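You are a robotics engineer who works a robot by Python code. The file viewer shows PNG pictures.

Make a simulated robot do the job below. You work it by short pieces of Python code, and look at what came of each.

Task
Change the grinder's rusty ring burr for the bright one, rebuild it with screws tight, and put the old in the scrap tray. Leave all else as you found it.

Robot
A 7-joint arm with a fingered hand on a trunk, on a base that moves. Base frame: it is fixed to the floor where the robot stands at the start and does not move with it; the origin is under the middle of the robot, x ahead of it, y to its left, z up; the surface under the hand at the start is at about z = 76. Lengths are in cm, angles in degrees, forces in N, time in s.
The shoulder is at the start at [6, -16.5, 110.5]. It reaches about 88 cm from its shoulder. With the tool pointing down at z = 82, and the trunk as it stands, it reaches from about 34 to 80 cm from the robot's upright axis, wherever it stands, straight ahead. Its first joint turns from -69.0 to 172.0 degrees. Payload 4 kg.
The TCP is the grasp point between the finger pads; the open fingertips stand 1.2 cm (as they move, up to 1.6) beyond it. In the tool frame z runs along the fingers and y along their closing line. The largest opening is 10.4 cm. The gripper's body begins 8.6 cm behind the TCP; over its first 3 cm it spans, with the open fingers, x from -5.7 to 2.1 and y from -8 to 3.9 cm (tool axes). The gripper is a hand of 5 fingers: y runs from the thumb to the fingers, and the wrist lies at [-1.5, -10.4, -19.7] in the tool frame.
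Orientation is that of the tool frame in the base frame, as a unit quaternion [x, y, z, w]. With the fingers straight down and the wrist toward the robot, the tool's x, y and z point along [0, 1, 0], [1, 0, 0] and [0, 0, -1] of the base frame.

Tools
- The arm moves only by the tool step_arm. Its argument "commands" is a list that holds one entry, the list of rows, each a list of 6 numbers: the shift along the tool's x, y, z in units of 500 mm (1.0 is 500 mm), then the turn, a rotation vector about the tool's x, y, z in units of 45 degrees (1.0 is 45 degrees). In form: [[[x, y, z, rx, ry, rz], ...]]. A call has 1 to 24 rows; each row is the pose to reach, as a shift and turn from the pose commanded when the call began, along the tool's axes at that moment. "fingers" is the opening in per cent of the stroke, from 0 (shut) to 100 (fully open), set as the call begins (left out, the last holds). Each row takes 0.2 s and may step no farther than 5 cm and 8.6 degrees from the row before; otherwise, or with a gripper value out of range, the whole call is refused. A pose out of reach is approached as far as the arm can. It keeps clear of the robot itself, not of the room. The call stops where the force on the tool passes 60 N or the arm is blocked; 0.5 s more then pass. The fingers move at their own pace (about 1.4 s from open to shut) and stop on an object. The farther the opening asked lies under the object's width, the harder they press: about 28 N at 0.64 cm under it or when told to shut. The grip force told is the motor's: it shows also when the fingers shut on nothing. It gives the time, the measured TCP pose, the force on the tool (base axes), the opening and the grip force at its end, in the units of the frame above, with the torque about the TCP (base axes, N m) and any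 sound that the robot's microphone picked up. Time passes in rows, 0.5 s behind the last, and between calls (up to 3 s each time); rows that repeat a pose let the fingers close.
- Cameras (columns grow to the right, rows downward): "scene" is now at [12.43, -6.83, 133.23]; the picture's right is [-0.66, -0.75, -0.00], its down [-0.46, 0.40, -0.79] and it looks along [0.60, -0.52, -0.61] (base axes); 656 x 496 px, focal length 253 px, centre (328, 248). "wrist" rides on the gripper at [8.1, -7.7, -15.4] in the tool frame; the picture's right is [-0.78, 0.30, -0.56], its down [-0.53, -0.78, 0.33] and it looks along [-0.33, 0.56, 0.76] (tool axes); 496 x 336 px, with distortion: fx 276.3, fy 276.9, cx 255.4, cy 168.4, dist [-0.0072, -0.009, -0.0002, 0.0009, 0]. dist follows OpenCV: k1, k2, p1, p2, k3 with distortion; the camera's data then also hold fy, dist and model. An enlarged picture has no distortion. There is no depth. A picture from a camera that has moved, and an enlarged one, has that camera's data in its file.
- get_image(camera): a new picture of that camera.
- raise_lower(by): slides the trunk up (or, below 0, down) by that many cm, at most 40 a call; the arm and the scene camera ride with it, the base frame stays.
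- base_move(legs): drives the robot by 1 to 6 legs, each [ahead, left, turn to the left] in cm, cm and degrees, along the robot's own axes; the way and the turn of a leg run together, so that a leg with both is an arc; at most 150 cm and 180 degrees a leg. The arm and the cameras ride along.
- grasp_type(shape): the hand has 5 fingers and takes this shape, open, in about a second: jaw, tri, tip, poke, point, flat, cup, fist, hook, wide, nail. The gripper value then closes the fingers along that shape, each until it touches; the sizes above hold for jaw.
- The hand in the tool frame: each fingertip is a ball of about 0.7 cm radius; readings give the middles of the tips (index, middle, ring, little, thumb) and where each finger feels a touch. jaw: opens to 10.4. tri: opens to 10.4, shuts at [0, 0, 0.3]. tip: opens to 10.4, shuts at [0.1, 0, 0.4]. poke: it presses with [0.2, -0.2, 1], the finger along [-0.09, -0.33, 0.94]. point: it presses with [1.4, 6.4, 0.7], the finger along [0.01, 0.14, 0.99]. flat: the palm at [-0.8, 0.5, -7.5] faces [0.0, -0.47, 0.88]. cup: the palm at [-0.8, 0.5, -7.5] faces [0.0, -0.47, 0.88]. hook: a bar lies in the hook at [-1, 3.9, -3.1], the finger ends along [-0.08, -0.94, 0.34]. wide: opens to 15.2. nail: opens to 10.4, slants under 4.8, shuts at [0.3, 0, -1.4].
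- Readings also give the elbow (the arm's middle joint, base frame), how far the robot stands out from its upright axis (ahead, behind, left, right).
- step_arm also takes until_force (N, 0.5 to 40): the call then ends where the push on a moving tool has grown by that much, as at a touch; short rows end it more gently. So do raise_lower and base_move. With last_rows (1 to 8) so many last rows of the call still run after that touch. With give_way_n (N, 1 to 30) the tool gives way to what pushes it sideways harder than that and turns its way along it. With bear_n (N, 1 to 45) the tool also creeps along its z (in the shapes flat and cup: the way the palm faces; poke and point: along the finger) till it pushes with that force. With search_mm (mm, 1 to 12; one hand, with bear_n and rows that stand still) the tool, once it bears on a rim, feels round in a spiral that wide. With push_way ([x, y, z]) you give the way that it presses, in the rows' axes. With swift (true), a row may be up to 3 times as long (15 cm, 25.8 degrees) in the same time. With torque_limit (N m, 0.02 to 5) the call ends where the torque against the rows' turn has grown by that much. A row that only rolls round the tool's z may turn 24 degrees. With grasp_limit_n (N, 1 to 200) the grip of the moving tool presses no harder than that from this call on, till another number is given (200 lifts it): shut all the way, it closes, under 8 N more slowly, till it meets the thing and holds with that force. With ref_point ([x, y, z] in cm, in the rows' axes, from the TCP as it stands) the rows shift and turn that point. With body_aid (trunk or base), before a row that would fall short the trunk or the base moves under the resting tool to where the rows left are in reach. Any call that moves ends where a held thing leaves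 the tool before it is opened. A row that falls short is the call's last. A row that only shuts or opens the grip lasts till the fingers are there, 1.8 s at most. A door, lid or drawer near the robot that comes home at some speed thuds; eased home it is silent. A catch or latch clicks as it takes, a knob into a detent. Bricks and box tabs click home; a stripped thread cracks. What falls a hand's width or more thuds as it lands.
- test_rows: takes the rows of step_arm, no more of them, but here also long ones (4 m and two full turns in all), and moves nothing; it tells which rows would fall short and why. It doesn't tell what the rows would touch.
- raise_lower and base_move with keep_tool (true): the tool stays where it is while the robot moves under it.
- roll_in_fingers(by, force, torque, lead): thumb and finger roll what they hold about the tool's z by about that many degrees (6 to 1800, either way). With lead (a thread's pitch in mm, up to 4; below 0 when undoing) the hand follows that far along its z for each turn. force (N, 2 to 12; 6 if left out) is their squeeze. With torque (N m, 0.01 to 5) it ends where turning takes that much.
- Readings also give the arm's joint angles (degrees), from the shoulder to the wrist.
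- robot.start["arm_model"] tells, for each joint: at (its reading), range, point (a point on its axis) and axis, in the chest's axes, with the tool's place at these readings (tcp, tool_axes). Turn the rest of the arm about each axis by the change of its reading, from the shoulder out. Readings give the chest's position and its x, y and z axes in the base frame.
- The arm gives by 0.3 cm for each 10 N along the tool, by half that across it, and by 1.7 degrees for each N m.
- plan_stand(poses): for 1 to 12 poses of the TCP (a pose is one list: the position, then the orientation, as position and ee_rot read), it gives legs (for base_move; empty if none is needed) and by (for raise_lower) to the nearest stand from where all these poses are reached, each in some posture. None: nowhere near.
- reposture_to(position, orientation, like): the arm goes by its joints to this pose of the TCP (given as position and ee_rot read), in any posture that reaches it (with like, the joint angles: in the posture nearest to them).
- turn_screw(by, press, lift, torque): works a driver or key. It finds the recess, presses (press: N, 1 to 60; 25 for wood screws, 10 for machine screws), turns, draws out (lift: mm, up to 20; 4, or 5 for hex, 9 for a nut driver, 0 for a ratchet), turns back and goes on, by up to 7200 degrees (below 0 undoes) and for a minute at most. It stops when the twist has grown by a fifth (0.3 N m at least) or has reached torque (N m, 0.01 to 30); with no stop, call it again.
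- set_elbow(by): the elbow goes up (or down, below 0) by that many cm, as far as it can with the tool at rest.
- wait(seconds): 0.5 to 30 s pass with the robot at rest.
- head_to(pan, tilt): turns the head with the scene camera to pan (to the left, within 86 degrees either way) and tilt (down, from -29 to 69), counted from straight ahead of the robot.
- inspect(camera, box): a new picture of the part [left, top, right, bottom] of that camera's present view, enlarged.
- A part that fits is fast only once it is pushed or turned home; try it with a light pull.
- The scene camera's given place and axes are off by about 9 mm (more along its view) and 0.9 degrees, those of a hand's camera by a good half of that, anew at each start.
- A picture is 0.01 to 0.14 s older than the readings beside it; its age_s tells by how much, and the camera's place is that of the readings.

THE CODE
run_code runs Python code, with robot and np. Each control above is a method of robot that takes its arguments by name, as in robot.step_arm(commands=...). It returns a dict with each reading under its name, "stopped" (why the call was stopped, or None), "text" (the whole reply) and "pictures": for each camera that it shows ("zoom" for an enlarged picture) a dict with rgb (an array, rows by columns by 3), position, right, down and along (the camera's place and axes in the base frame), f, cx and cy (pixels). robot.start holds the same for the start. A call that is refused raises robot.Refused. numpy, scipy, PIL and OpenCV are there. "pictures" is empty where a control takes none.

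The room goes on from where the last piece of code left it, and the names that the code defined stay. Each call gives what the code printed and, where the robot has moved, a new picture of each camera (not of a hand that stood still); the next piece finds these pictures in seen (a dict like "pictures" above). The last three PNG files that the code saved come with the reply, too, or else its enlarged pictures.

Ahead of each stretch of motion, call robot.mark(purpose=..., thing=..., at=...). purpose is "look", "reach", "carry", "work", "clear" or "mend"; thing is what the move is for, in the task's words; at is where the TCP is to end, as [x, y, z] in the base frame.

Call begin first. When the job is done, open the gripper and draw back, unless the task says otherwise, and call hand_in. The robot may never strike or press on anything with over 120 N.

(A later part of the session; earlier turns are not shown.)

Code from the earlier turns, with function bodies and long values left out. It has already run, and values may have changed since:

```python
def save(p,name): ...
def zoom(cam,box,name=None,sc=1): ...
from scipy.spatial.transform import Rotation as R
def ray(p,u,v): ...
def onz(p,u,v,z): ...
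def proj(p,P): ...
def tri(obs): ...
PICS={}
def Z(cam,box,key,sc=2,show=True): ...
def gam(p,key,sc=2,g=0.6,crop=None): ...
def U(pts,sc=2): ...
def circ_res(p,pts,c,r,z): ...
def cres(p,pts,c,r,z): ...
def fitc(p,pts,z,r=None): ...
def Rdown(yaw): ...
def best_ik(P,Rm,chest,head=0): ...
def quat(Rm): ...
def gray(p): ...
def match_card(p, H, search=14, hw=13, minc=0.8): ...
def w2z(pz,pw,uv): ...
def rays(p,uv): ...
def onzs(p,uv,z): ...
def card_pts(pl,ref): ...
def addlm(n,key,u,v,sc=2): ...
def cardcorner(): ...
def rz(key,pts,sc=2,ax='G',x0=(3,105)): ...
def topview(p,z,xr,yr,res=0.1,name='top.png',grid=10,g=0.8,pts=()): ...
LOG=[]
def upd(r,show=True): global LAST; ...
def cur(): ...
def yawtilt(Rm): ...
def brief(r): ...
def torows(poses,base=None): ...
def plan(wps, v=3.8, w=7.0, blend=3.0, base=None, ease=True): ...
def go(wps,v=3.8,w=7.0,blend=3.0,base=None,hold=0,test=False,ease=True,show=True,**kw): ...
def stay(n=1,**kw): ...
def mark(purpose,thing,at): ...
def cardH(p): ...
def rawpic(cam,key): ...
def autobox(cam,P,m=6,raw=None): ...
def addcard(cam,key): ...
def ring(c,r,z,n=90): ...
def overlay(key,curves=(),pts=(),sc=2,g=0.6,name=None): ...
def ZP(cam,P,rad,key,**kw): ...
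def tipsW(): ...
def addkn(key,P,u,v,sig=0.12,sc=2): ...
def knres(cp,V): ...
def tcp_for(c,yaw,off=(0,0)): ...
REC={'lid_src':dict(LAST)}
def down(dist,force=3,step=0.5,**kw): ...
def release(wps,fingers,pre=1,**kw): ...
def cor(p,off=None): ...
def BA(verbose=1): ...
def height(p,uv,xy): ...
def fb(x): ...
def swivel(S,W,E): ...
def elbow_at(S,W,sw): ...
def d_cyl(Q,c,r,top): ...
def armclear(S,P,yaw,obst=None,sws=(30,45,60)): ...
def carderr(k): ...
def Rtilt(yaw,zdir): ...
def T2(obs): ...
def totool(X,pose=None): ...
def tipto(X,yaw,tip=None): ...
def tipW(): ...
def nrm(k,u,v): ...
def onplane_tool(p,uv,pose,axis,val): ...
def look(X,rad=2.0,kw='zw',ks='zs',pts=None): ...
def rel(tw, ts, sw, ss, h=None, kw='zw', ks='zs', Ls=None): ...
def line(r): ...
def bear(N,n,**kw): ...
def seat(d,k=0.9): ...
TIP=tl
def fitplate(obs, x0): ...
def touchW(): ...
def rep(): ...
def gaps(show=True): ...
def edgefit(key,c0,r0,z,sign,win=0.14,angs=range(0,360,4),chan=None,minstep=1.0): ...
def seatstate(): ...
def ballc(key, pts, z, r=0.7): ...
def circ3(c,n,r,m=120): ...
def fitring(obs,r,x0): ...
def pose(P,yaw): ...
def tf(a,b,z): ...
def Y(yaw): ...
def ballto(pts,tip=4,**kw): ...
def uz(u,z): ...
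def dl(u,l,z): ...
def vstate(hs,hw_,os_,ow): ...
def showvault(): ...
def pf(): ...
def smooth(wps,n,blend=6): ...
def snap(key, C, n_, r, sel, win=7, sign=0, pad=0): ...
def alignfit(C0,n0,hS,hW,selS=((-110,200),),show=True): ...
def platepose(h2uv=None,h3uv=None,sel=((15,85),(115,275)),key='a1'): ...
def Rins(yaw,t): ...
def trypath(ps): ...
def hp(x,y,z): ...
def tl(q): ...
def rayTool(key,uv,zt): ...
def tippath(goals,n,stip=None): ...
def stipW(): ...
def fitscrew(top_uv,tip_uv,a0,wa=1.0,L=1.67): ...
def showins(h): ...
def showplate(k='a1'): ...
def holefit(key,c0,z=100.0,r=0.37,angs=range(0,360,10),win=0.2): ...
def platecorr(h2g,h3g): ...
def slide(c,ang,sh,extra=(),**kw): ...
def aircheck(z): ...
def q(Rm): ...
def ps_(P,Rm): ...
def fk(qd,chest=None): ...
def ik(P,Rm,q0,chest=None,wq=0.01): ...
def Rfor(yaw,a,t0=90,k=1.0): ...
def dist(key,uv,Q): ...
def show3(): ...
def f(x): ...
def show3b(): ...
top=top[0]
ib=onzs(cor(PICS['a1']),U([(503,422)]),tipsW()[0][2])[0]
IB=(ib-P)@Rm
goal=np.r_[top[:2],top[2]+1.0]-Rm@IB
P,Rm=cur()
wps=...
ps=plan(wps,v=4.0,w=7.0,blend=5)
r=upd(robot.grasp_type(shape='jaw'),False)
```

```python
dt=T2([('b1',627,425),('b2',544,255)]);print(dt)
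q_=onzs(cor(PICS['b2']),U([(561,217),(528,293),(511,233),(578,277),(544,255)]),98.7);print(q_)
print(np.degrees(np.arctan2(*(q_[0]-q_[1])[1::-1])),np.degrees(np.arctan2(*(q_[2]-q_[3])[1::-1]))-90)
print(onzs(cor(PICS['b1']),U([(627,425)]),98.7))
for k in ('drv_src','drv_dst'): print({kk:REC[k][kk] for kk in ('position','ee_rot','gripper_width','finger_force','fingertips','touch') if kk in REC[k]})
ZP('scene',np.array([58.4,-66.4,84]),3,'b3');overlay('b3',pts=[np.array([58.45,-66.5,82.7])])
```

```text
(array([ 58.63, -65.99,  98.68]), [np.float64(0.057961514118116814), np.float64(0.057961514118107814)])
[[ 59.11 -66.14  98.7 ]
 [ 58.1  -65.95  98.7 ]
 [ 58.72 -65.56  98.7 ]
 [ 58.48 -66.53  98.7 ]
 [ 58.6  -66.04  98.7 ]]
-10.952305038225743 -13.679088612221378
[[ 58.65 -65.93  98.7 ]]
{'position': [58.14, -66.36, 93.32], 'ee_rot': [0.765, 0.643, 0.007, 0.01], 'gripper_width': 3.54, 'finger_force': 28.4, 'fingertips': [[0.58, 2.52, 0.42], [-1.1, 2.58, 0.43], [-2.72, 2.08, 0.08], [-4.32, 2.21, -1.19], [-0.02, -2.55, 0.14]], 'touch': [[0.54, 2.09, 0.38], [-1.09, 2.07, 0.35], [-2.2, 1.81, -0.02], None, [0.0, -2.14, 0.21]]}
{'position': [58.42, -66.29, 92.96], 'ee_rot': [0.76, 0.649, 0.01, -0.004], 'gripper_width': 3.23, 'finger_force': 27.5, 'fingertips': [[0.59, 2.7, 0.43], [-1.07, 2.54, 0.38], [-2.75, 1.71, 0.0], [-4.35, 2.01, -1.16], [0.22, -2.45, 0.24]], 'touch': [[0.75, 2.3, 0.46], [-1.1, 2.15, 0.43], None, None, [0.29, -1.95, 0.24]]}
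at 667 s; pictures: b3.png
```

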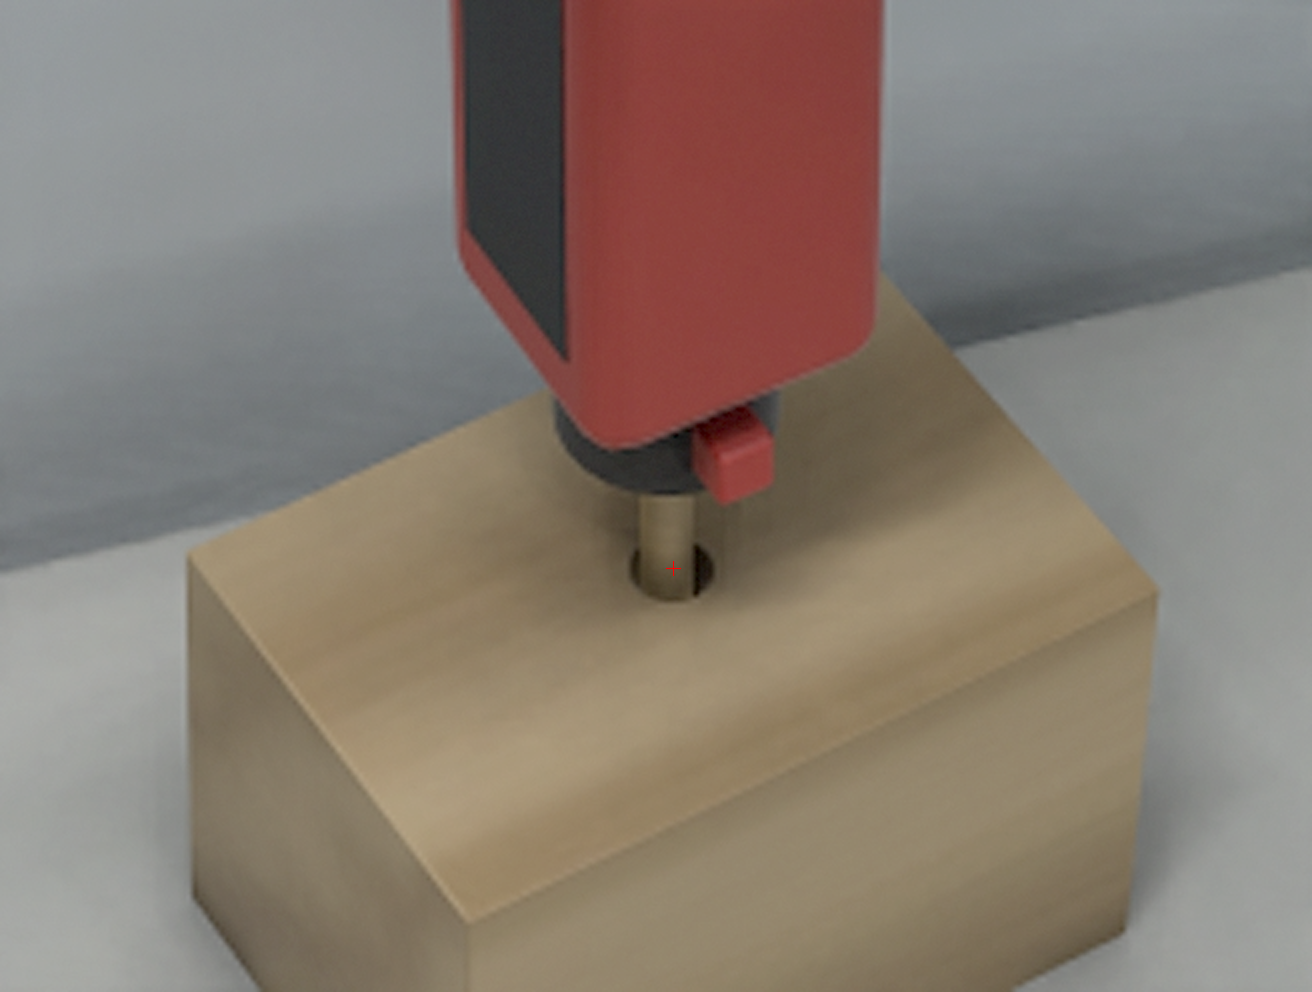

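```python
r=upd(robot.raise_lower(by=-9.4),False);line(r)
zd=-np.array([0.008,0.024,1.0]);zd/=np.linalg.norm(zd)
Rg=Rtilt(-12,zd);Pg=np.array([58.58,-66.13,93.3])+0.2*Rg[:,0]
P,Rm=cur()
ps=smooth([(Pg,Rg)],3)+[(Pg,Rg)]
r=upd(robot.step_arm(commands=[torows(ps)],fingers=55,grasp_limit_n=200),False);line(r);pf();print(Pg,Rg.round(3),cur()[1].round(3))
```

```text
t 668.9 P [58.0, -66.67, 93.87] F [0.0, -0.2, 0.4] mean None T [-0.01, 0.01, 0.0] None None
  t 670.2 P [58.74, -66.0, 93.21] F [0.4, 0.5, -1.1] mean None T [0.0, -0.01, -0.02] None None
   [0.56, 3.5, 0.39] [0.02, -3.46, 0.4] None 5.52 0.0
[ 58.62 -65.93  93.29] [[ 0.21  0.98 -0.01]
 [ 0.98 -0.21 -0.02]
 [-0.03 -0.   -1.  ]] [[ 0.21  0.98 -0.  ]
 [ 0.98 -0.21 -0.02]
 [-0.02  0.   -1.  ]]
at 670 s; pictures: scene, wrist
```

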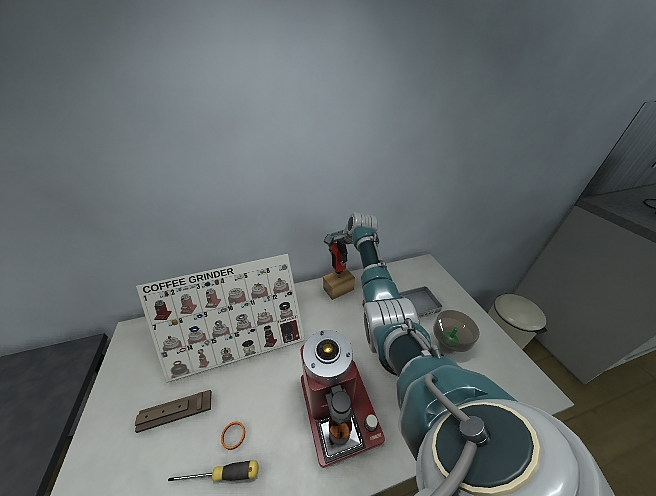

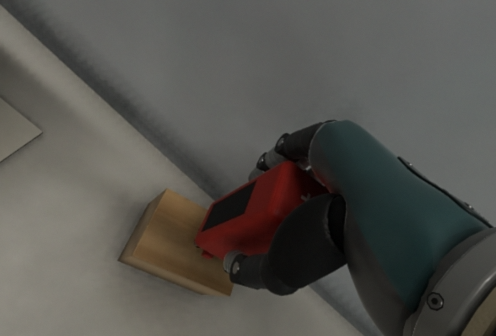

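```python
r=upd(robot.step_arm(commands=[[[0]*6]],fingers=0,grasp_limit_n=200),False);line(r);pf()
REC['drv_src2']=r
mark('carry','electric driver',[26,-47,105.7])
r=upd(robot.raise_lower(by=9.8,until_force=12),False);line(r);pf();print(r['chest position'])
P,Rm=cur()
ZP('wrist',P+Rm@np.array([-0.2,0,12]),6,'a2');overlay('a2',pts=[P+Rm@np.array([-0.2,0,17.0])])
ZP('scene',P+Rm@np.array([-0.2,0,12]),7,'a1');overlay('a1',pts=[P+Rm@np.array([-0.2,0,17.0])])
```

```text
t 671.6 P [58.72, -66.01, 93.18] F [-0.7, 0.4, -0.6] mean [0.01, -0.14, 0.23] T [0.02, -0.04, 0.0] None None
   [0.62, 2.52, 0.38] [-0.05, -2.62, 0.22] [[0.55, 2.1, 0.4], [-1.04, 2.12, 0.39], [-2.34, 1.83, 0.03], None, [-0.05, -2.12, 0.24]] 3.64 27.7
  t 678.3 P [58.66, -65.95, 102.88] F [0.6, -0.7, -3.3] mean None T [-0.01, 0.0, -0.04] None None
   [0.62, 2.52, 0.38] [-0.09, -2.67, 0.29] [[0.62, 2.11, 0.34], [-1.02, 2.1, 0.35], [-2.43, 1.81, 0.07], None, [-0.13, -2.12, 0.31]] 3.17 27.6
[-4.1, -11.45, 141.07]
at 678 s; pictures: scene, wrist, a2.png, a1.png
```

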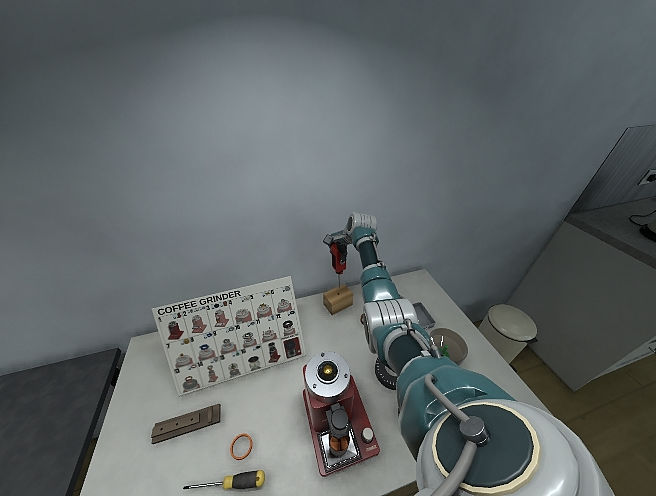

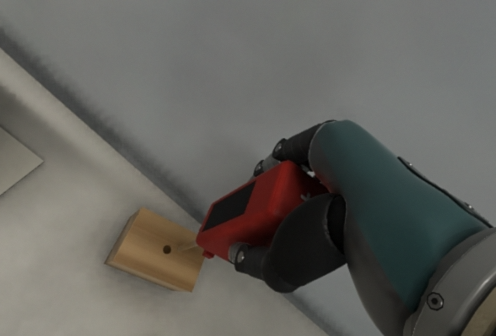

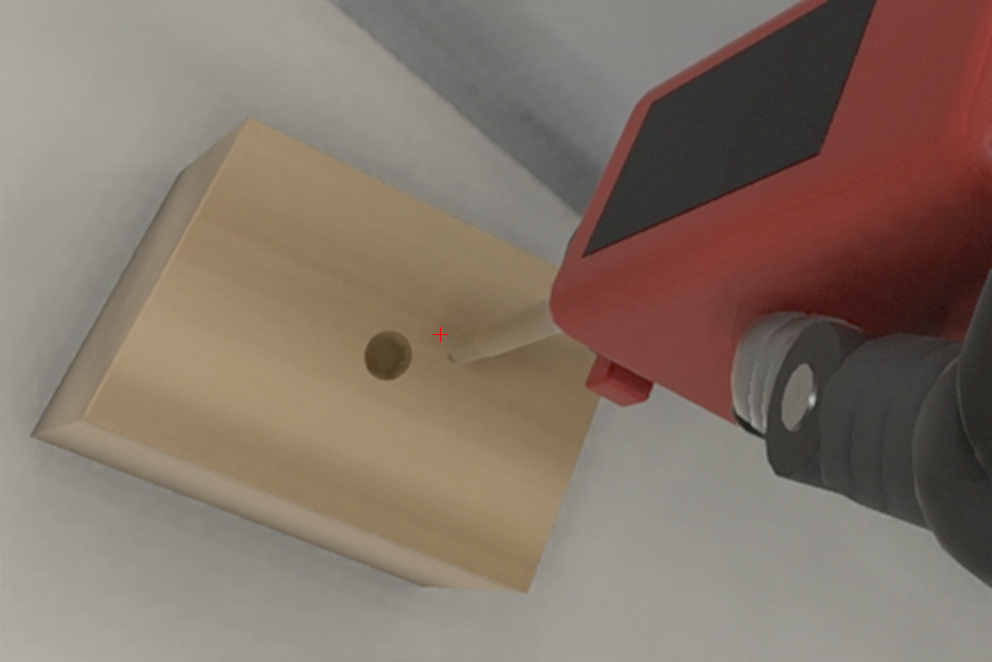

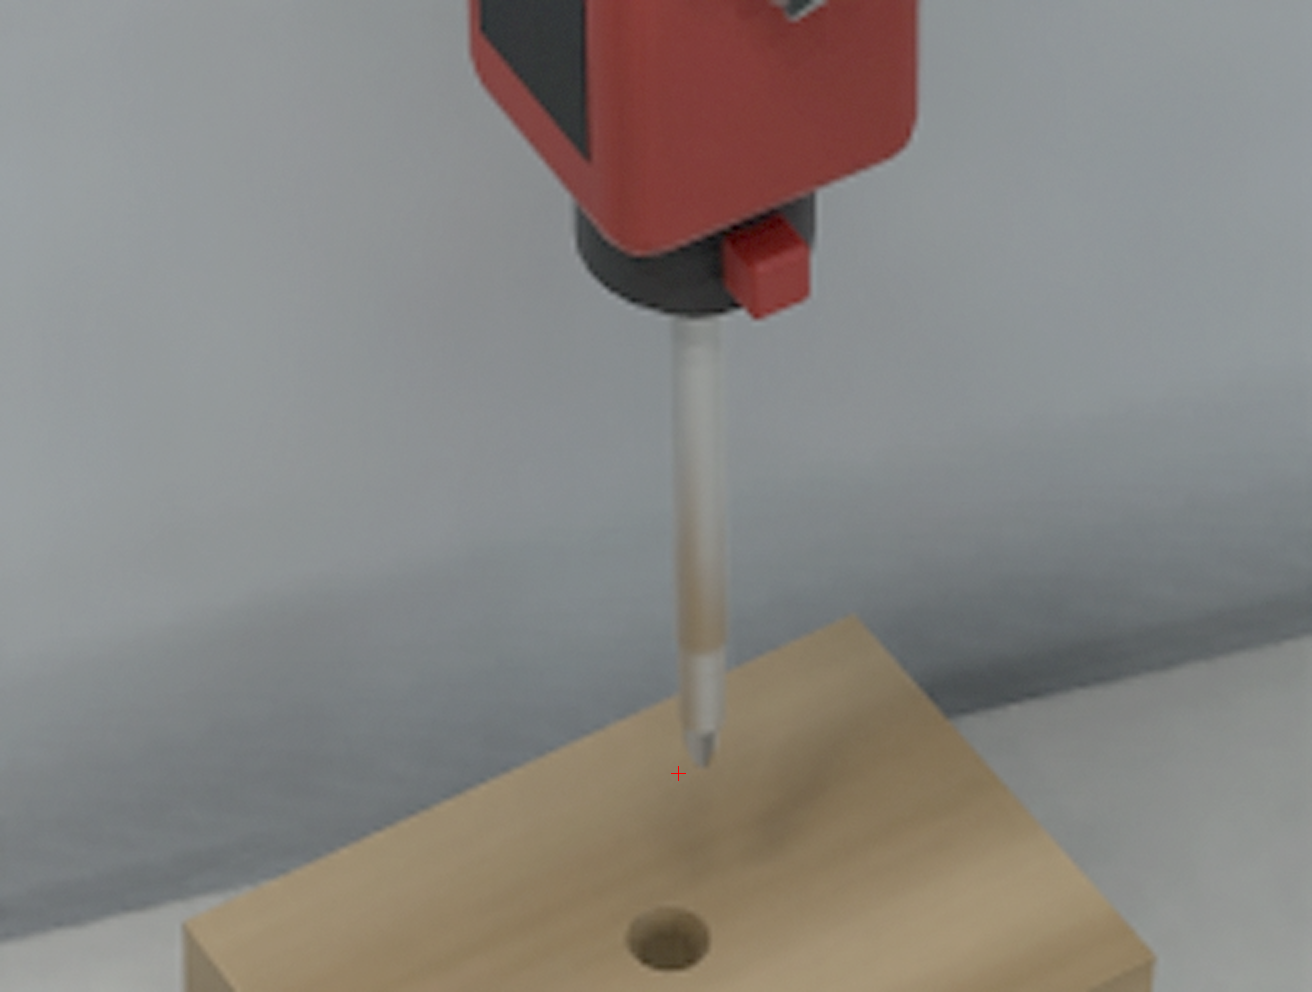

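```python
P,Rm=cur()
t_=T2([('a1',703,766),('a2',447,359)]);print(t_,(t_[0]-P)@Rm)
b_=T2([('a1',782,290),('a2',614,389)]);print(b_,(b_[0]-P)@Rm)
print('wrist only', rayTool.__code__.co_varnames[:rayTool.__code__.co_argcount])
for key,uv in (('a1',(703,766)),('a2',(447,359))):
    o,d_=rays(cor(PICS[key]),U([uv]));o=(o-P)@Rm;d_=d_[0]@Rm
    print(key,[(o+d_*(z-o[2])/d_[2]).round(2) for z in (16.7,17.0)])
E1v=np.array([np.cos(np.radians(-23.5)),np.sin(np.radians(-23.5)),0]);E2v=np.array([-E1v[1],E1v[0],0])
AXv=np.array([30.82,-36.88,0])
Pb=AXv-9.7*E2v+[0,0,105.45]+0.25*Rdown(66.5)[:,0];print(Pb)
wps=[(np.array([52,-64,105.]),Rdown(-2)),(np.array([33,-55,106.]),Rdown(52)),(Pb-3*E2v,Rdown(66.5)),(Pb,Rdown(66.5))]
ps=plan(wps,v=3.5,w=6.5,blend=4);print(len(ps),trypath(ps))
```

```text
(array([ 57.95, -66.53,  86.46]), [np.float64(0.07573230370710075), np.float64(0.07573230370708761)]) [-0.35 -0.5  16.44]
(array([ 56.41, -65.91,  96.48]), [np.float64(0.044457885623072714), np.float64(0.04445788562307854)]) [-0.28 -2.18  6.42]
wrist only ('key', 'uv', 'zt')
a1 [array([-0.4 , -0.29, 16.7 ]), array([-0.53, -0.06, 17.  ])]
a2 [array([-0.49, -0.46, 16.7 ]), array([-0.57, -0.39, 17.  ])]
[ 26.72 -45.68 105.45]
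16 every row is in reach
at 678 s; pictures: scene, wrist
```

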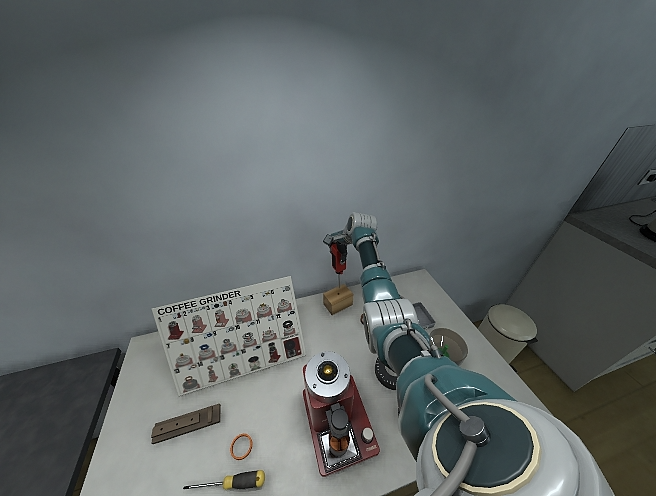

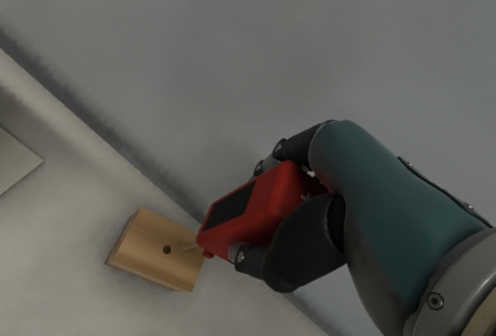

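```python
TIP=np.array([-0.48,-0.42,16.8])
mark('carry','electric driver',Pb)
r=upd(robot.step_arm(commands=[torows(ps)]),False);line(r);pf();print(r['joint angles'],r['elbow'],r['chest position'])
P,Rm=cur()
ZP('wrist',P+Rm@np.array([-0.2,2,7]),5,'a2');overlay('a2',pts=[P+Rm@np.array([-0.3,2.75,6.55])])
ZP('scene',P+Rm@np.array([-0.2,2,8]),5,'a1');overlay('a1',pts=[P+Rm@np.array([-0.3,2.75,6.55])])
```

```text
t 682.4 P [26.8, -45.6, 105.4] F [0.2, 0.3, -3.4] mean None T [0.0, 0.0, -0.03] None None
   [0.62, 2.52, 0.38] [-0.07, -2.62, 0.35] [[0.62, 2.01, 0.36], [-0.99, 2.07, 0.42], [-2.45, 1.7, 0.04], None, [-0.03, -2.07, 0.3]] 3.17 28.4
[-21.4, 38.5, 33.8, 114.3, 81.9, -95.8, -66.8] [-6.2, -49.45, 116.39] [-4.49, -11.48, 141.16]
at 682 s; pictures: scene, wrist, a2.png, a1.png
```

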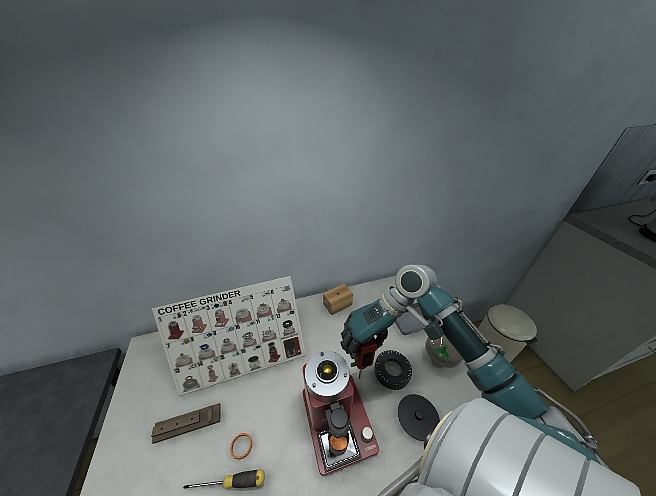

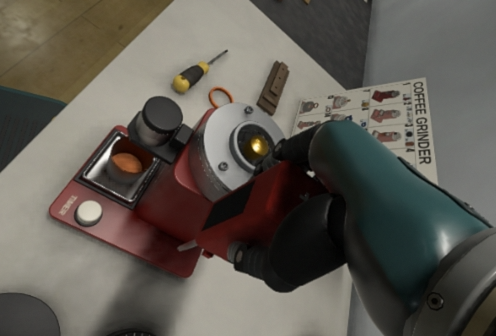

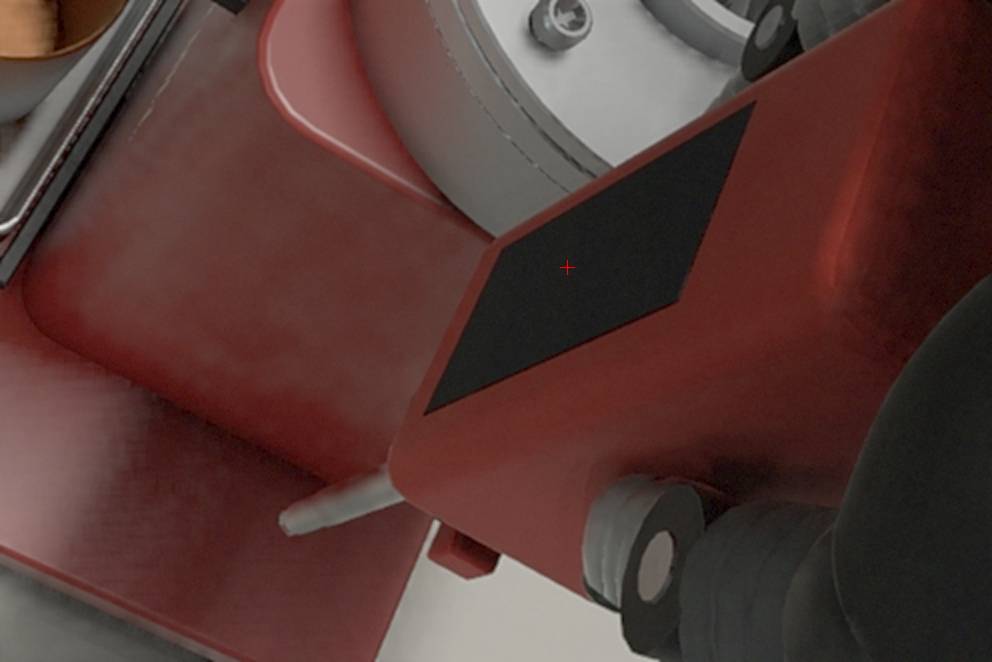

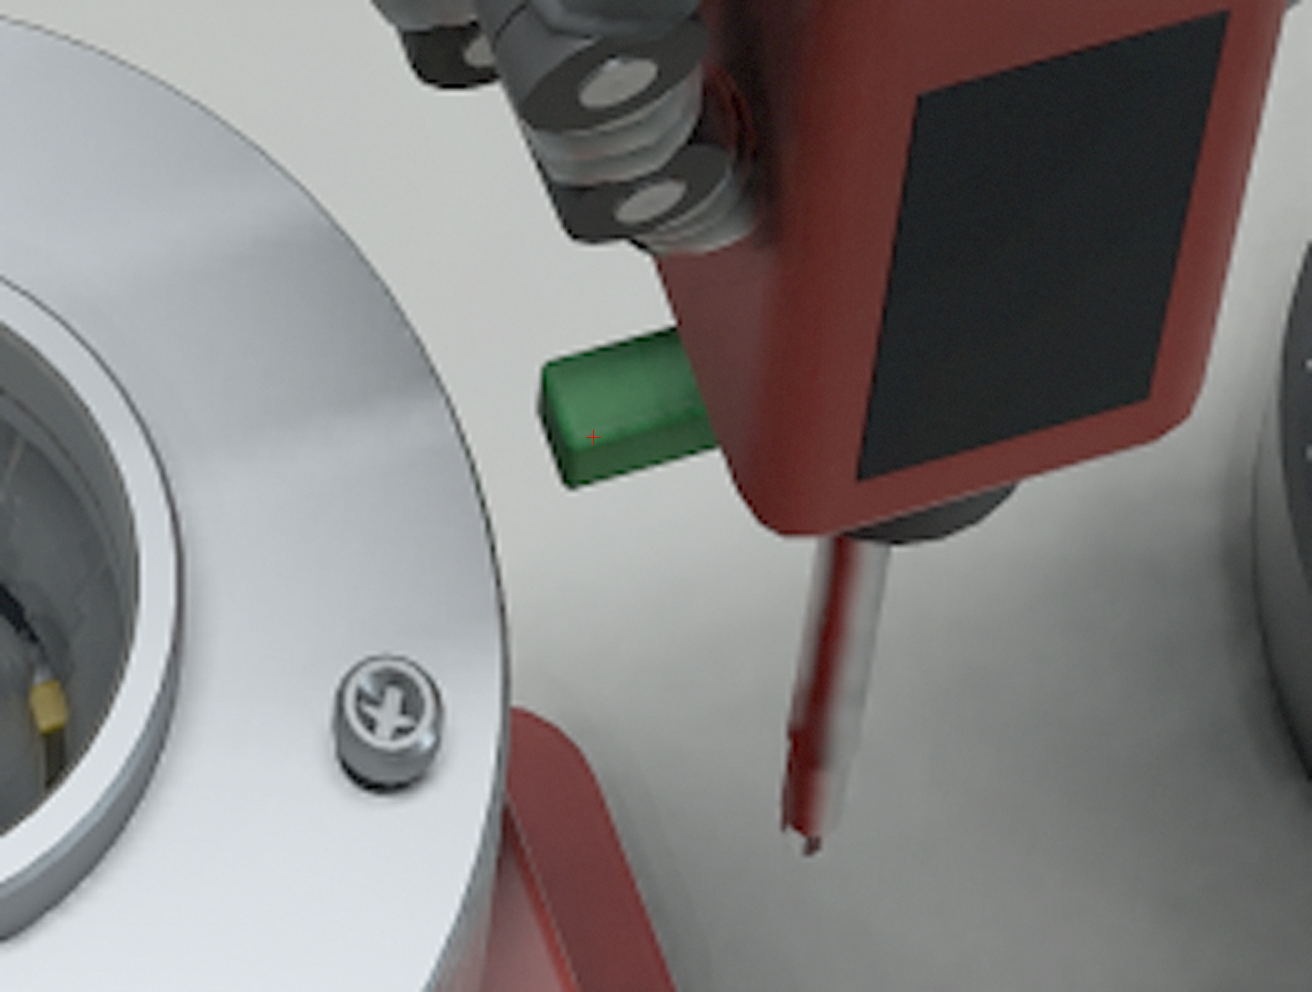

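```python
P,Rm=cur()
mark('work','direction bar of the electric driver',P+2.0*E2v)
ps=[(P+E2v*s_,Rm) for s_ in (0.4,0.8,1.1,1.4,1.7,1.95)]
r=upd(robot.step_arm(commands=[torows(ps)],until_force=9),False);line(r);pf()
P,Rm=cur()
ZP('wrist',P+Rm@np.array([-0.2,0,9]),5,'a2');overlay('a2')
ZP('scene',P+Rm@np.array([-0.2,0,8]),5,'a1');overlay('a1')
```

```text
t 684.1 P [27.48, -43.92, 105.41] F [0.1, -0.1, -2.8] mean None T [0.01, 0.02, 0.02] click None
   [0.62, 2.52, 0.38] [-0.07, -2.62, 0.35] [[0.61, 2.11, 0.41], [-1.02, 2.05, 0.4], [-2.46, 1.66, 0.04], None, [0.02, -2.15, 0.24]] 3.2 28.0
at 684 s; pictures: scene, wrist, a2.png, a1.png
```

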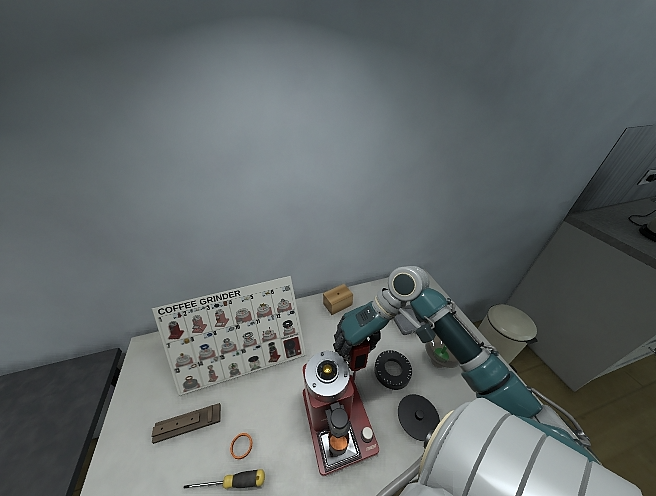

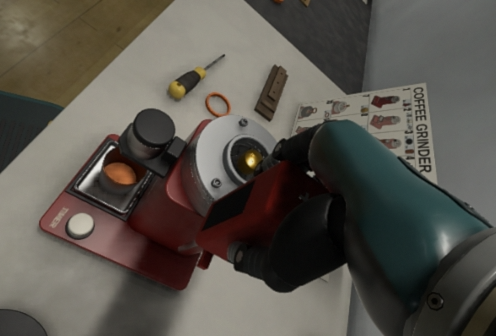

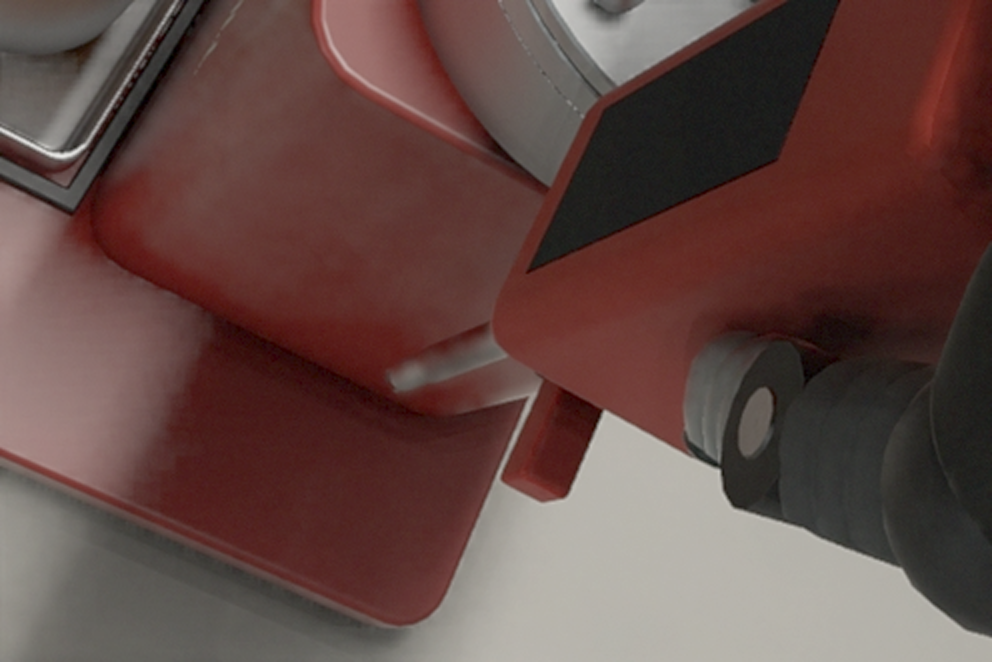

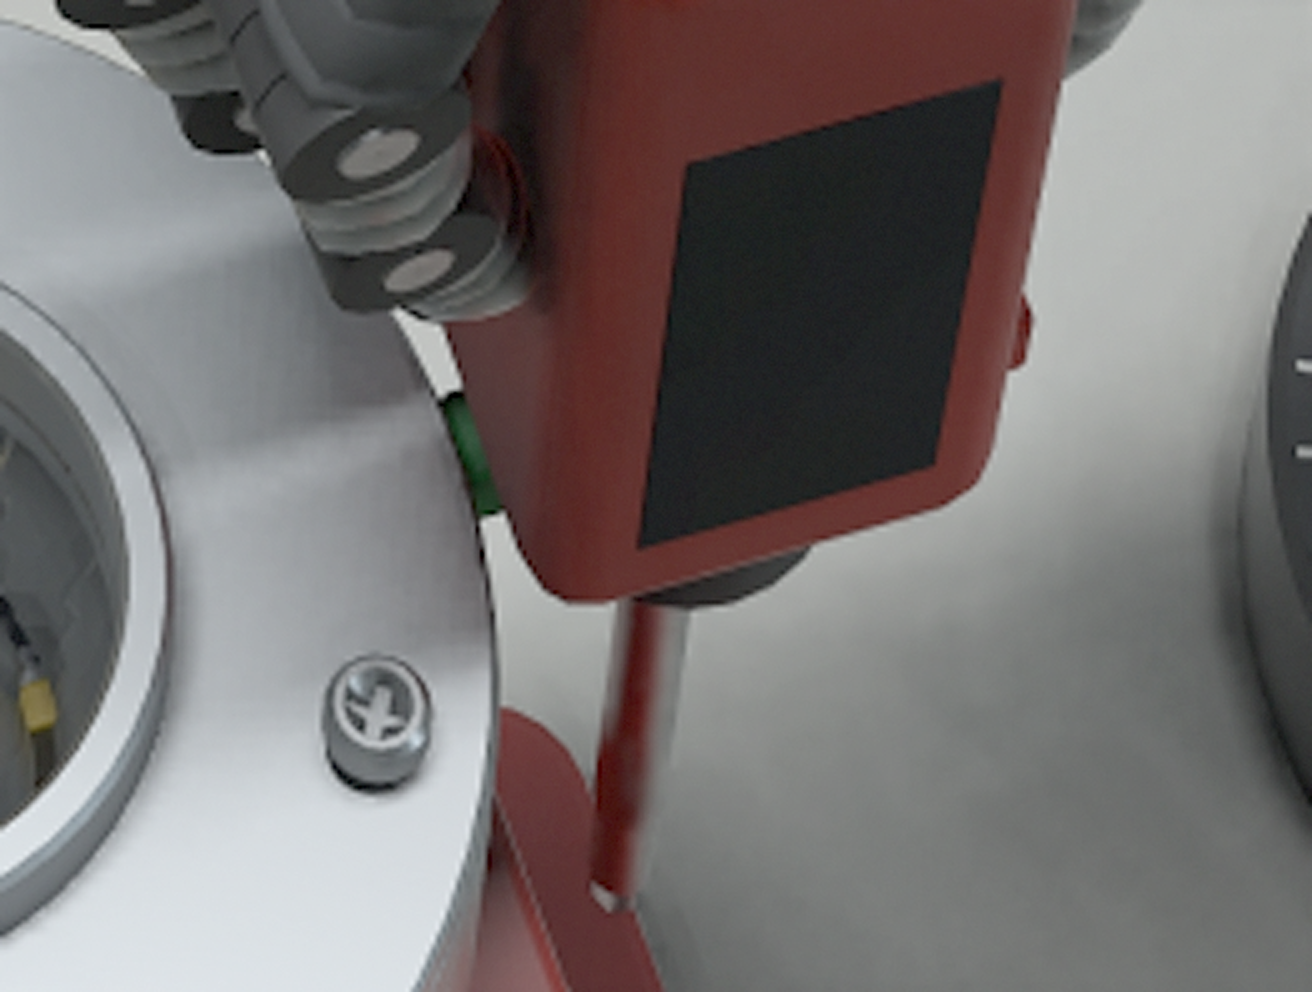

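```python
print(type(LOG),len(LOG),type(LOG[0]))
keys=set()
for i,r_ in enumerate(LOG):
    if not isinstance(r_,dict): continue
    if r_.get('shape')=='jaw' and r_['position'][2]>114 and r_['clock']<600:
        ex={k:v for k,v in r_.items() if k not in ('stopped','text','clock','position','ee_rot','contact_force','ft_torque','gripper_width','finger_force','shape','fingertips','touch','joint angles','elbow',"joints allow a turn about the tool's z of",'trunk travel left (down, up)','robot x, y, heading','stands out','chest position','chest axes','head pan, tilt','pictures')}
        print(i,r_['clock'],r_['position'],r_['contact_force'],r_['ft_torque'],r_['stopped'],ex)
```

```text
<class 'list'> 225 <class 'dict'>
32 82.4 [35.08, -38.56, 120.2] [0.0, 1.2, -3.1] [-0.01, 0.02, -0.01] None {}
33 83.6 [34.93, -38.52, 117.93] [0.6, 0.3, -3.5] [0.01, 0.0, -0.02] None {}
34 106.7 [35.1, -38.64, 116.76] [-0.2, -0.3, -5.3] [-0.05, 0.08, 0.05] it comes no further out {'turned': 0.0}
38 116.9 [30.13, -32.15, 117.97] [-0.5, 0.2, -2.7] [-0.01, -0.03, -0.03] None {}
39 118.4 [30.31, -32.25, 118.06] [-0.7, -0.8, -3.2] [-0.01, 0.01, -0.01] None {}
40 142.7 [30.21, -32.5, 117.13] [0.1, 0.5, -3.0] [-0.01, 0.02, 0.0] it comes no further out {'turned': 0.0}
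41 236.4 [30.01, -32.58, 117.12] [-0.2, 0.1, -2.6] [0.01, -0.01, -0.04] the bit has found no recess {'turned': 0.0}
42 237.7 [30.02, -32.46, 119.4] [-0.3, 0.5, -3.4] [0.05, 0.04, -0.02] None {}
43 238.9 [30.41, -32.38, 117.98] [0.2, -0.2, -3.6] [-0.04, 0.02, -0.01] None {}
44 242.3 [30.15, -32.37, 116.97] [-0.4, -0.8, 8.8] [0.03, 0.02, -0.02] None {'mean force': [0.0, -0.11, 9.64]}
45 245.0 [30.17, -32.54, 117.55] [-0.8, 0.3, -3.5] [0.02, -0.01, -0.01] None {'mean force': [-0.18, 0.28, -3.32]}
46 248.2 [30.39, -32.23, 117.99] [-0.8, -0.8, -3.1] [0.02, 0.03, 0.01] None {}
47 248.6 [30.11, -31.96, 118.03] [-0.3, -0.5, -2.6] [0.0, 0.01, -0.01] None {}
48 340.3 [30.03, -32.21, 121.09] [0.1, -0.3, -3.7] [0.02, 0.0, 0.01] nothing hangs on the bit {'mean force': [0.13, -0.06, -3.1], 'turned': 0.0}
49 343.7 [35.12, -38.6, 117.63] [0.1, 1.2, -4.0] [0.0, 0.01, 0.04] None {}
50 345.2 [35.04, -38.58, 116.76] [0.6, 0.6, 1.4] [0.03, 0.02, -0.07] None {'mean force': [-0.2, -0.12, 2.07]}
51 346.7 [34.97, -38.59, 116.56] [-0.5, 0.3, 11.5] [0.08, -0.13, -0.03] None {'mean force': [0.24, -0.09, 8.76]}
52 348.4 [34.94, -38.49, 116.71] [-0.3, 1.1, 13.0] [0.01, 0.03, -0.03] None {'mean force': [-0.53, 0.13, 12.11]}
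53 349.8 [35.1, -38.42, 116.94] [-1.1, 0.2, 11.0] [0.0, 0.04, -0.01] None {'mean force': [-0.34, -0.03, 12.37]}
54 351.4 [35.11, -38.43, 116.93] [0.3, 0.4, 11.3] [-0.02, 0.04, -0.03] None {'mean force': [0.08, 0.05, 11.18]}
55 356.7 [35.06, -38.47, 117.05] [-0.4, -0.1, -2.1] [-0.02, -0.01, 0.01] None {'mean force': [0.02, -0.08, 0.73]}
56 357.6 [34.96, -38.57, 117.21] [-0.1, -0.7, -4.0] [0.01, 0.01, -0.01] None {'mean force': [0.11, 0.35, -3.29]}
57 358.5 [34.92, -38.6, 117.23] [0.7, 0.8, -2.9] [0.01, -0.03, 0.0] None {'mean force': [0.18, -0.27, -3.04]}
58 359.4 [34.97, -38.56, 117.3] [0.4, -0.5, -3.3] [0.01, -0.05, 0.03] None {'mean force': [0.28, -0.43, -3.12]}
59 361.6 [27.18, -39.7, 117.86] [0.9, -0.3, -3.2] [-0.03, -0.01, 0.03] None {}
60 363.0 [27.37, -39.71, 116.76] [-0.5, 0.5, 2.5] [-0.01, 0.02, -0.03] None {'mean force': [-0.04, -0.13, 5.21]}
61 370.9 [27.26, -39.59, 116.88] [-0.7, 0.2, 11.1] [0.0, 0.02, 0.01] None {'mean force': [-0.13, 0.15, 10.81]}
62 373.5 [27.42, -39.52, 120.12] [0.3, -0.3, -2.4] [0.01, -0.03, -0.01] None {}
at 684 s; pictures: none, as the robot has not moved
```

```python
for i in (34,40,41,44,51,52,53,54,61):
    t=LOG[i]['text'].split('\n')
    print(i,[l for l in t if not any(l.startswith(k) for k in ('position','ee_rot','gripper_w','finger','shape','touch','joint','elbow','trunk','robot x','stands','chest','head pan'))])
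```

```text
34 ['clock: 106.7', 'contact_force: [-0.2, -0.3, -5.3]', 'ft_torque: [-0.05, 0.08, 0.05]', 'turned: 0.0', 'stopped: it comes no further out']
40 ['clock: 142.7', 'contact_force: [0.1, 0.5, -3.0]', 'ft_torque: [-0.01, 0.02, 0.0]', 'turned: 0.0', 'stopped: it comes no further out']
41 ['clock: 236.4', 'contact_force: [-0.2, 0.1, -2.6]', 'ft_torque: [0.01, -0.01, -0.04]', 'turned: 0.0', 'stopped: the bit has found no recess']
44 ['clock: 242.3', 'contact_force: [-0.4, -0.8, 8.8]', 'mean force: [0.0, -0.11, 9.64]', 'ft_torque: [0.03, 0.02, -0.02]']
51 ['clock: 346.7', 'contact_force: [-0.5, 0.3, 11.5]', 'mean force: [0.24, -0.09, 8.76]', 'ft_torque: [0.08, -0.13, -0.03]']
52 ['clock: 348.4', 'contact_force: [-0.3, 1.1, 13.0]', 'mean force: [-0.53, 0.13, 12.11]', 'ft_torque: [0.01, 0.03, -0.03]']
53 ['clock: 349.8', 'contact_force: [-1.1, 0.2, 11.0]', 'mean force: [-0.34, -0.03, 12.37]', 'ft_torque: [0.0, 0.04, -0.01]']
54 ['clock: 351.4', 'contact_force: [0.3, 0.4, 11.3]', 'mean force: [0.08, 0.05, 11.18]', 'ft_torque: [-0.02, 0.04, -0.03]']
61 ['clock: 370.9', 'contact_force: [-0.7, 0.2, 11.1]', 'mean force: [-0.13, 0.15, 10.81]', 'ft_torque: [0.0, 0.02, 0.01]']
at 684 s; pictures: none, as the robot has not moved
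```

```python
P,Rm=cur()
o,d_=rays(cor(PICS['a2']),U([(393,385)]));o=(o-P)@Rm;d_=d_[0]@Rm;print((o+d_*(16.8-o[2])/d_[2]).round(2))
TIP=o+d_*(16.8-o[2])/d_[2]
s2=onzs(cor(PICS['a1']),U([(378,703)]),100.68)[0];print(s2)
DA=(TIP-np.array([-0.2,-0.05,0]));DA/=np.linalg.norm(DA);print(DA)
def Rdrv(yaw):
    R0_=Rdown(yaw);w=R0_@DA;ax=np.cross(w,[0,0,-1.]);return R.from_rotvec(ax).as_matrix()@R0_
Rs=Rdrv(58)
wps=[(P-1.2*E2v+[0,0,2],Rm),(P-0.8*E2v+[0,0,13.5],Rdrv(63)),tipto([27.2,-40.6,103.2],Rs),tipto([s2[0],s2[1],102.3],Rs),tipto([s2[0],s2[1],101.4],Rs)]
ps=plan(wps,v=2.6,w=5,blend=1.5);ps+=[ps[-1]];print(len(ps),trypath(ps))
print([ (p+r_@TIP).round(1).tolist() for p,r_ in ps])
```

```text
[-0.8  -0.11 16.8 ]
[ 27.16 -39.66 100.68]
[-0.04 -0.    1.  ]
11 every row is in reach
[[27.9, -44.8, 89.5], [27.7, -45.4, 91.4], [27.6, -45.2, 93.9], [27.5, -45.1, 96.3], [27.4, -45.0, 98.7], [27.3, -44.8, 101.1], [27.3, -43.4, 102.5], [27.2, -41.1, 103.1], [27.2, -39.7, 102.2], [27.2, -39.7, 101.4], [27.2, -39.7, 101.4]]
at 684 s; pictures: scene, wrist
```

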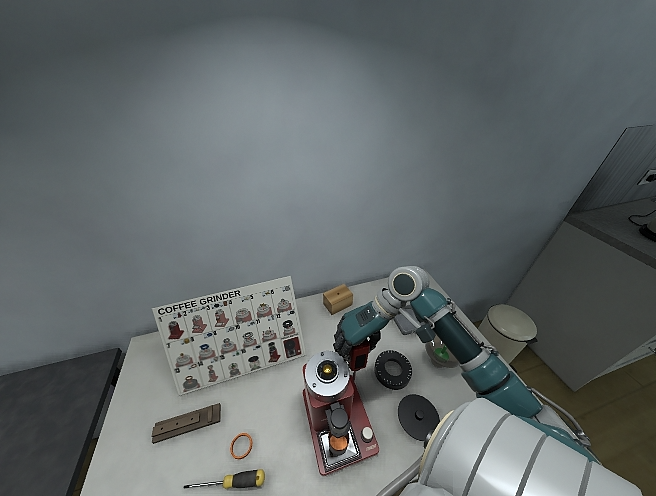

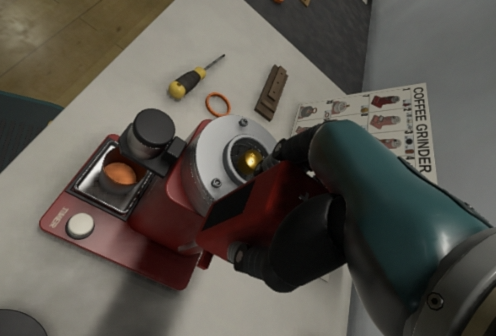

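```python
mark('reach','screw 2',ps[-1][0]-[0,0,1])
r=upd(robot.step_arm(commands=[torows(ps)]),False);line(r);pf();print(r['joint angles'],r['elbow'],tipW())
def showtip(h):
    c_=np.array([h[0],h[1],101.0])
    ZP('wrist',c_,1.5,'a2');overlay('a2',pts=[tipW()])
    ZP('scene',c_,1.5,'a1');overlay('a1',pts=[tipW()])
showtip(s2)
```

```text
t 686.5 P [27.1, -39.24, 118.07] F [-0.7, -0.5, -3.9] mean None T [0.01, 0.04, 0.02] None None
   [0.55, 2.47, 0.36] [-0.07, -2.62, 0.35] [[0.62, 2.06, 0.38], [-1.15, 1.94, 0.29], [-2.38, 1.75, -0.05], None, [0.0, -2.05, 0.26]] 3.2 28.0
[-20.8, 53.0, 38.3, 131.7, 94.2, -91.9, -33.4] [-3.75, -55.44, 122.35] [ 27.26 -39.41 101.25]
at 687 s; pictures: scene, wrist, a2.png, a1.png
```

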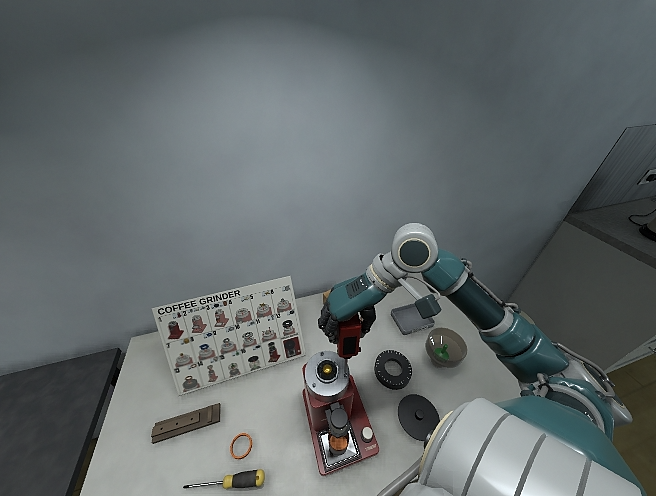

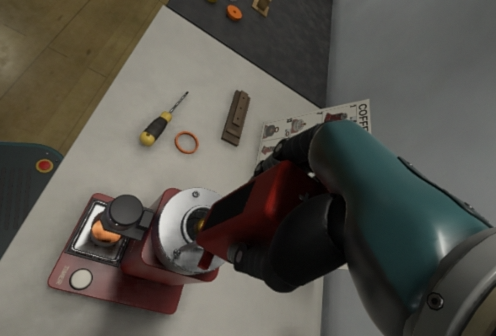

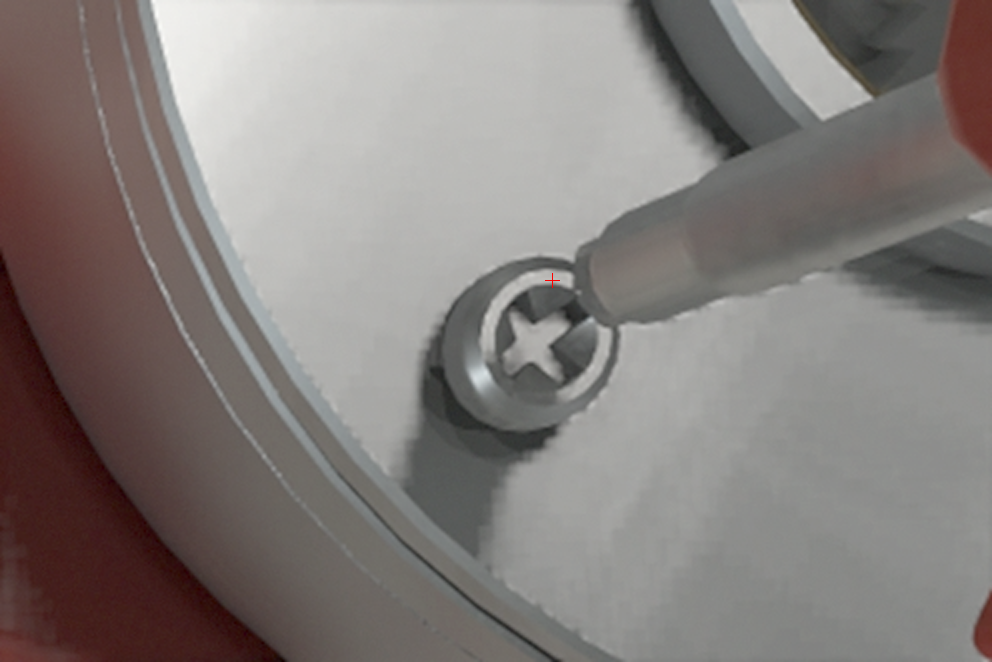

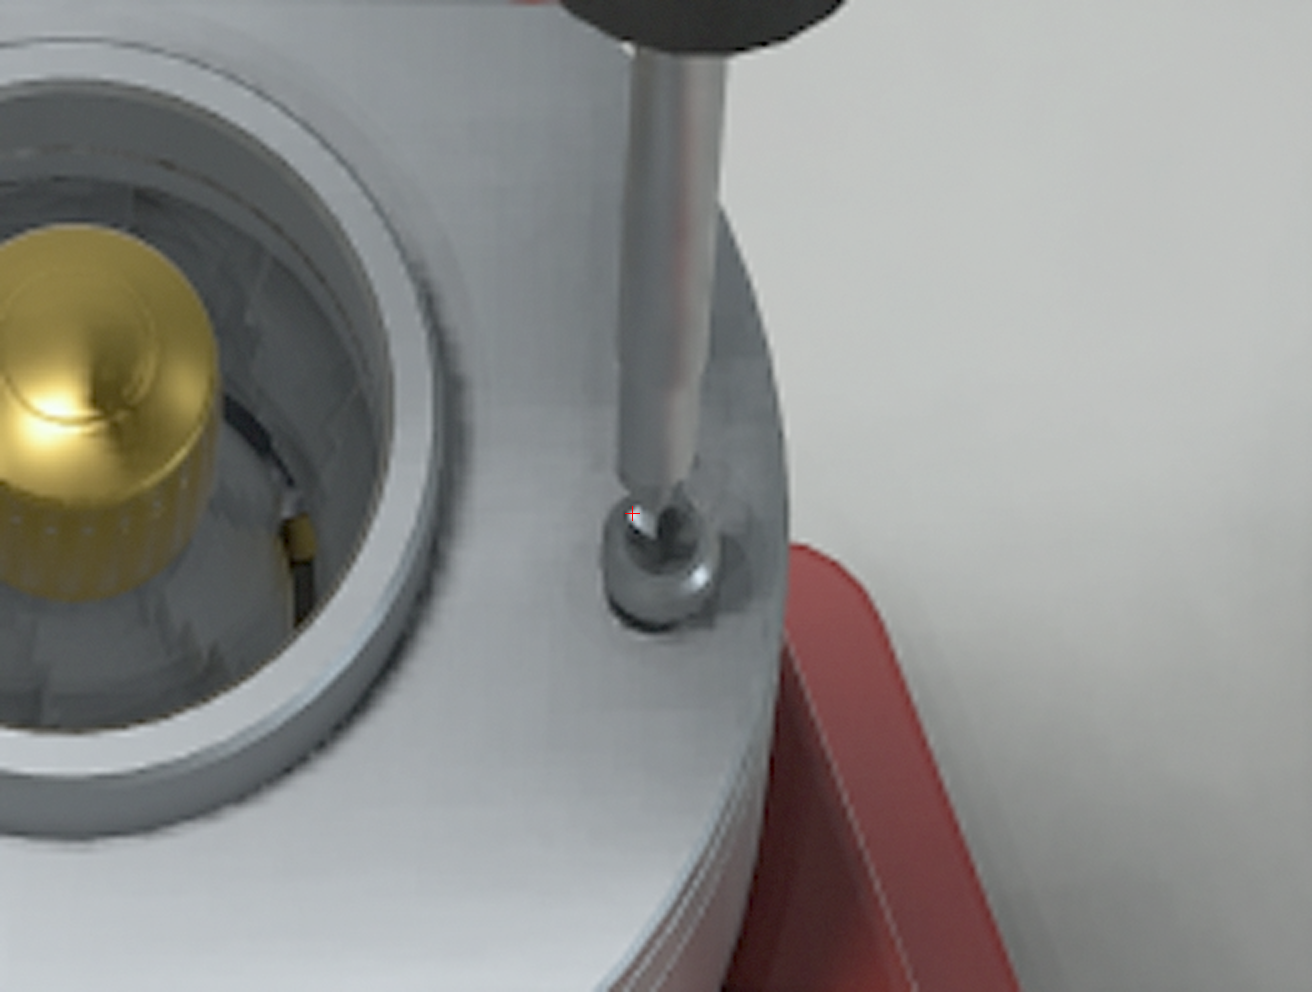

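```python
def off(t1,t2,h1,h2):
    global TIP
    t_=T2([('a1',*t1),('a2',*t2)]);h_=T2([('a1',*h1),('a2',*h2)]);P,Rm=cur()
    print('tip',t_[0].round(2),round(t_[1][0],3),((t_[0]-P)@Rm).round(2),'head',h_[0].round(2),round(h_[1][0],3),'d',(h_[0]-t_[0]).round(2))
    TIP=(t_[0]-P)@Rm
    return h_[0]-t_[0]
dd=off((655,495),(588,288),(661,538),(547,335))
```

```text
tip [ 27.22 -39.51 101.67] 0.095 [-0.8  -0.21 16.39] head [ 27.26 -39.65 100.73] 0.115 d [ 0.04 -0.14 -0.94]
at 687 s; pictures: none, as the robot has not moved
```

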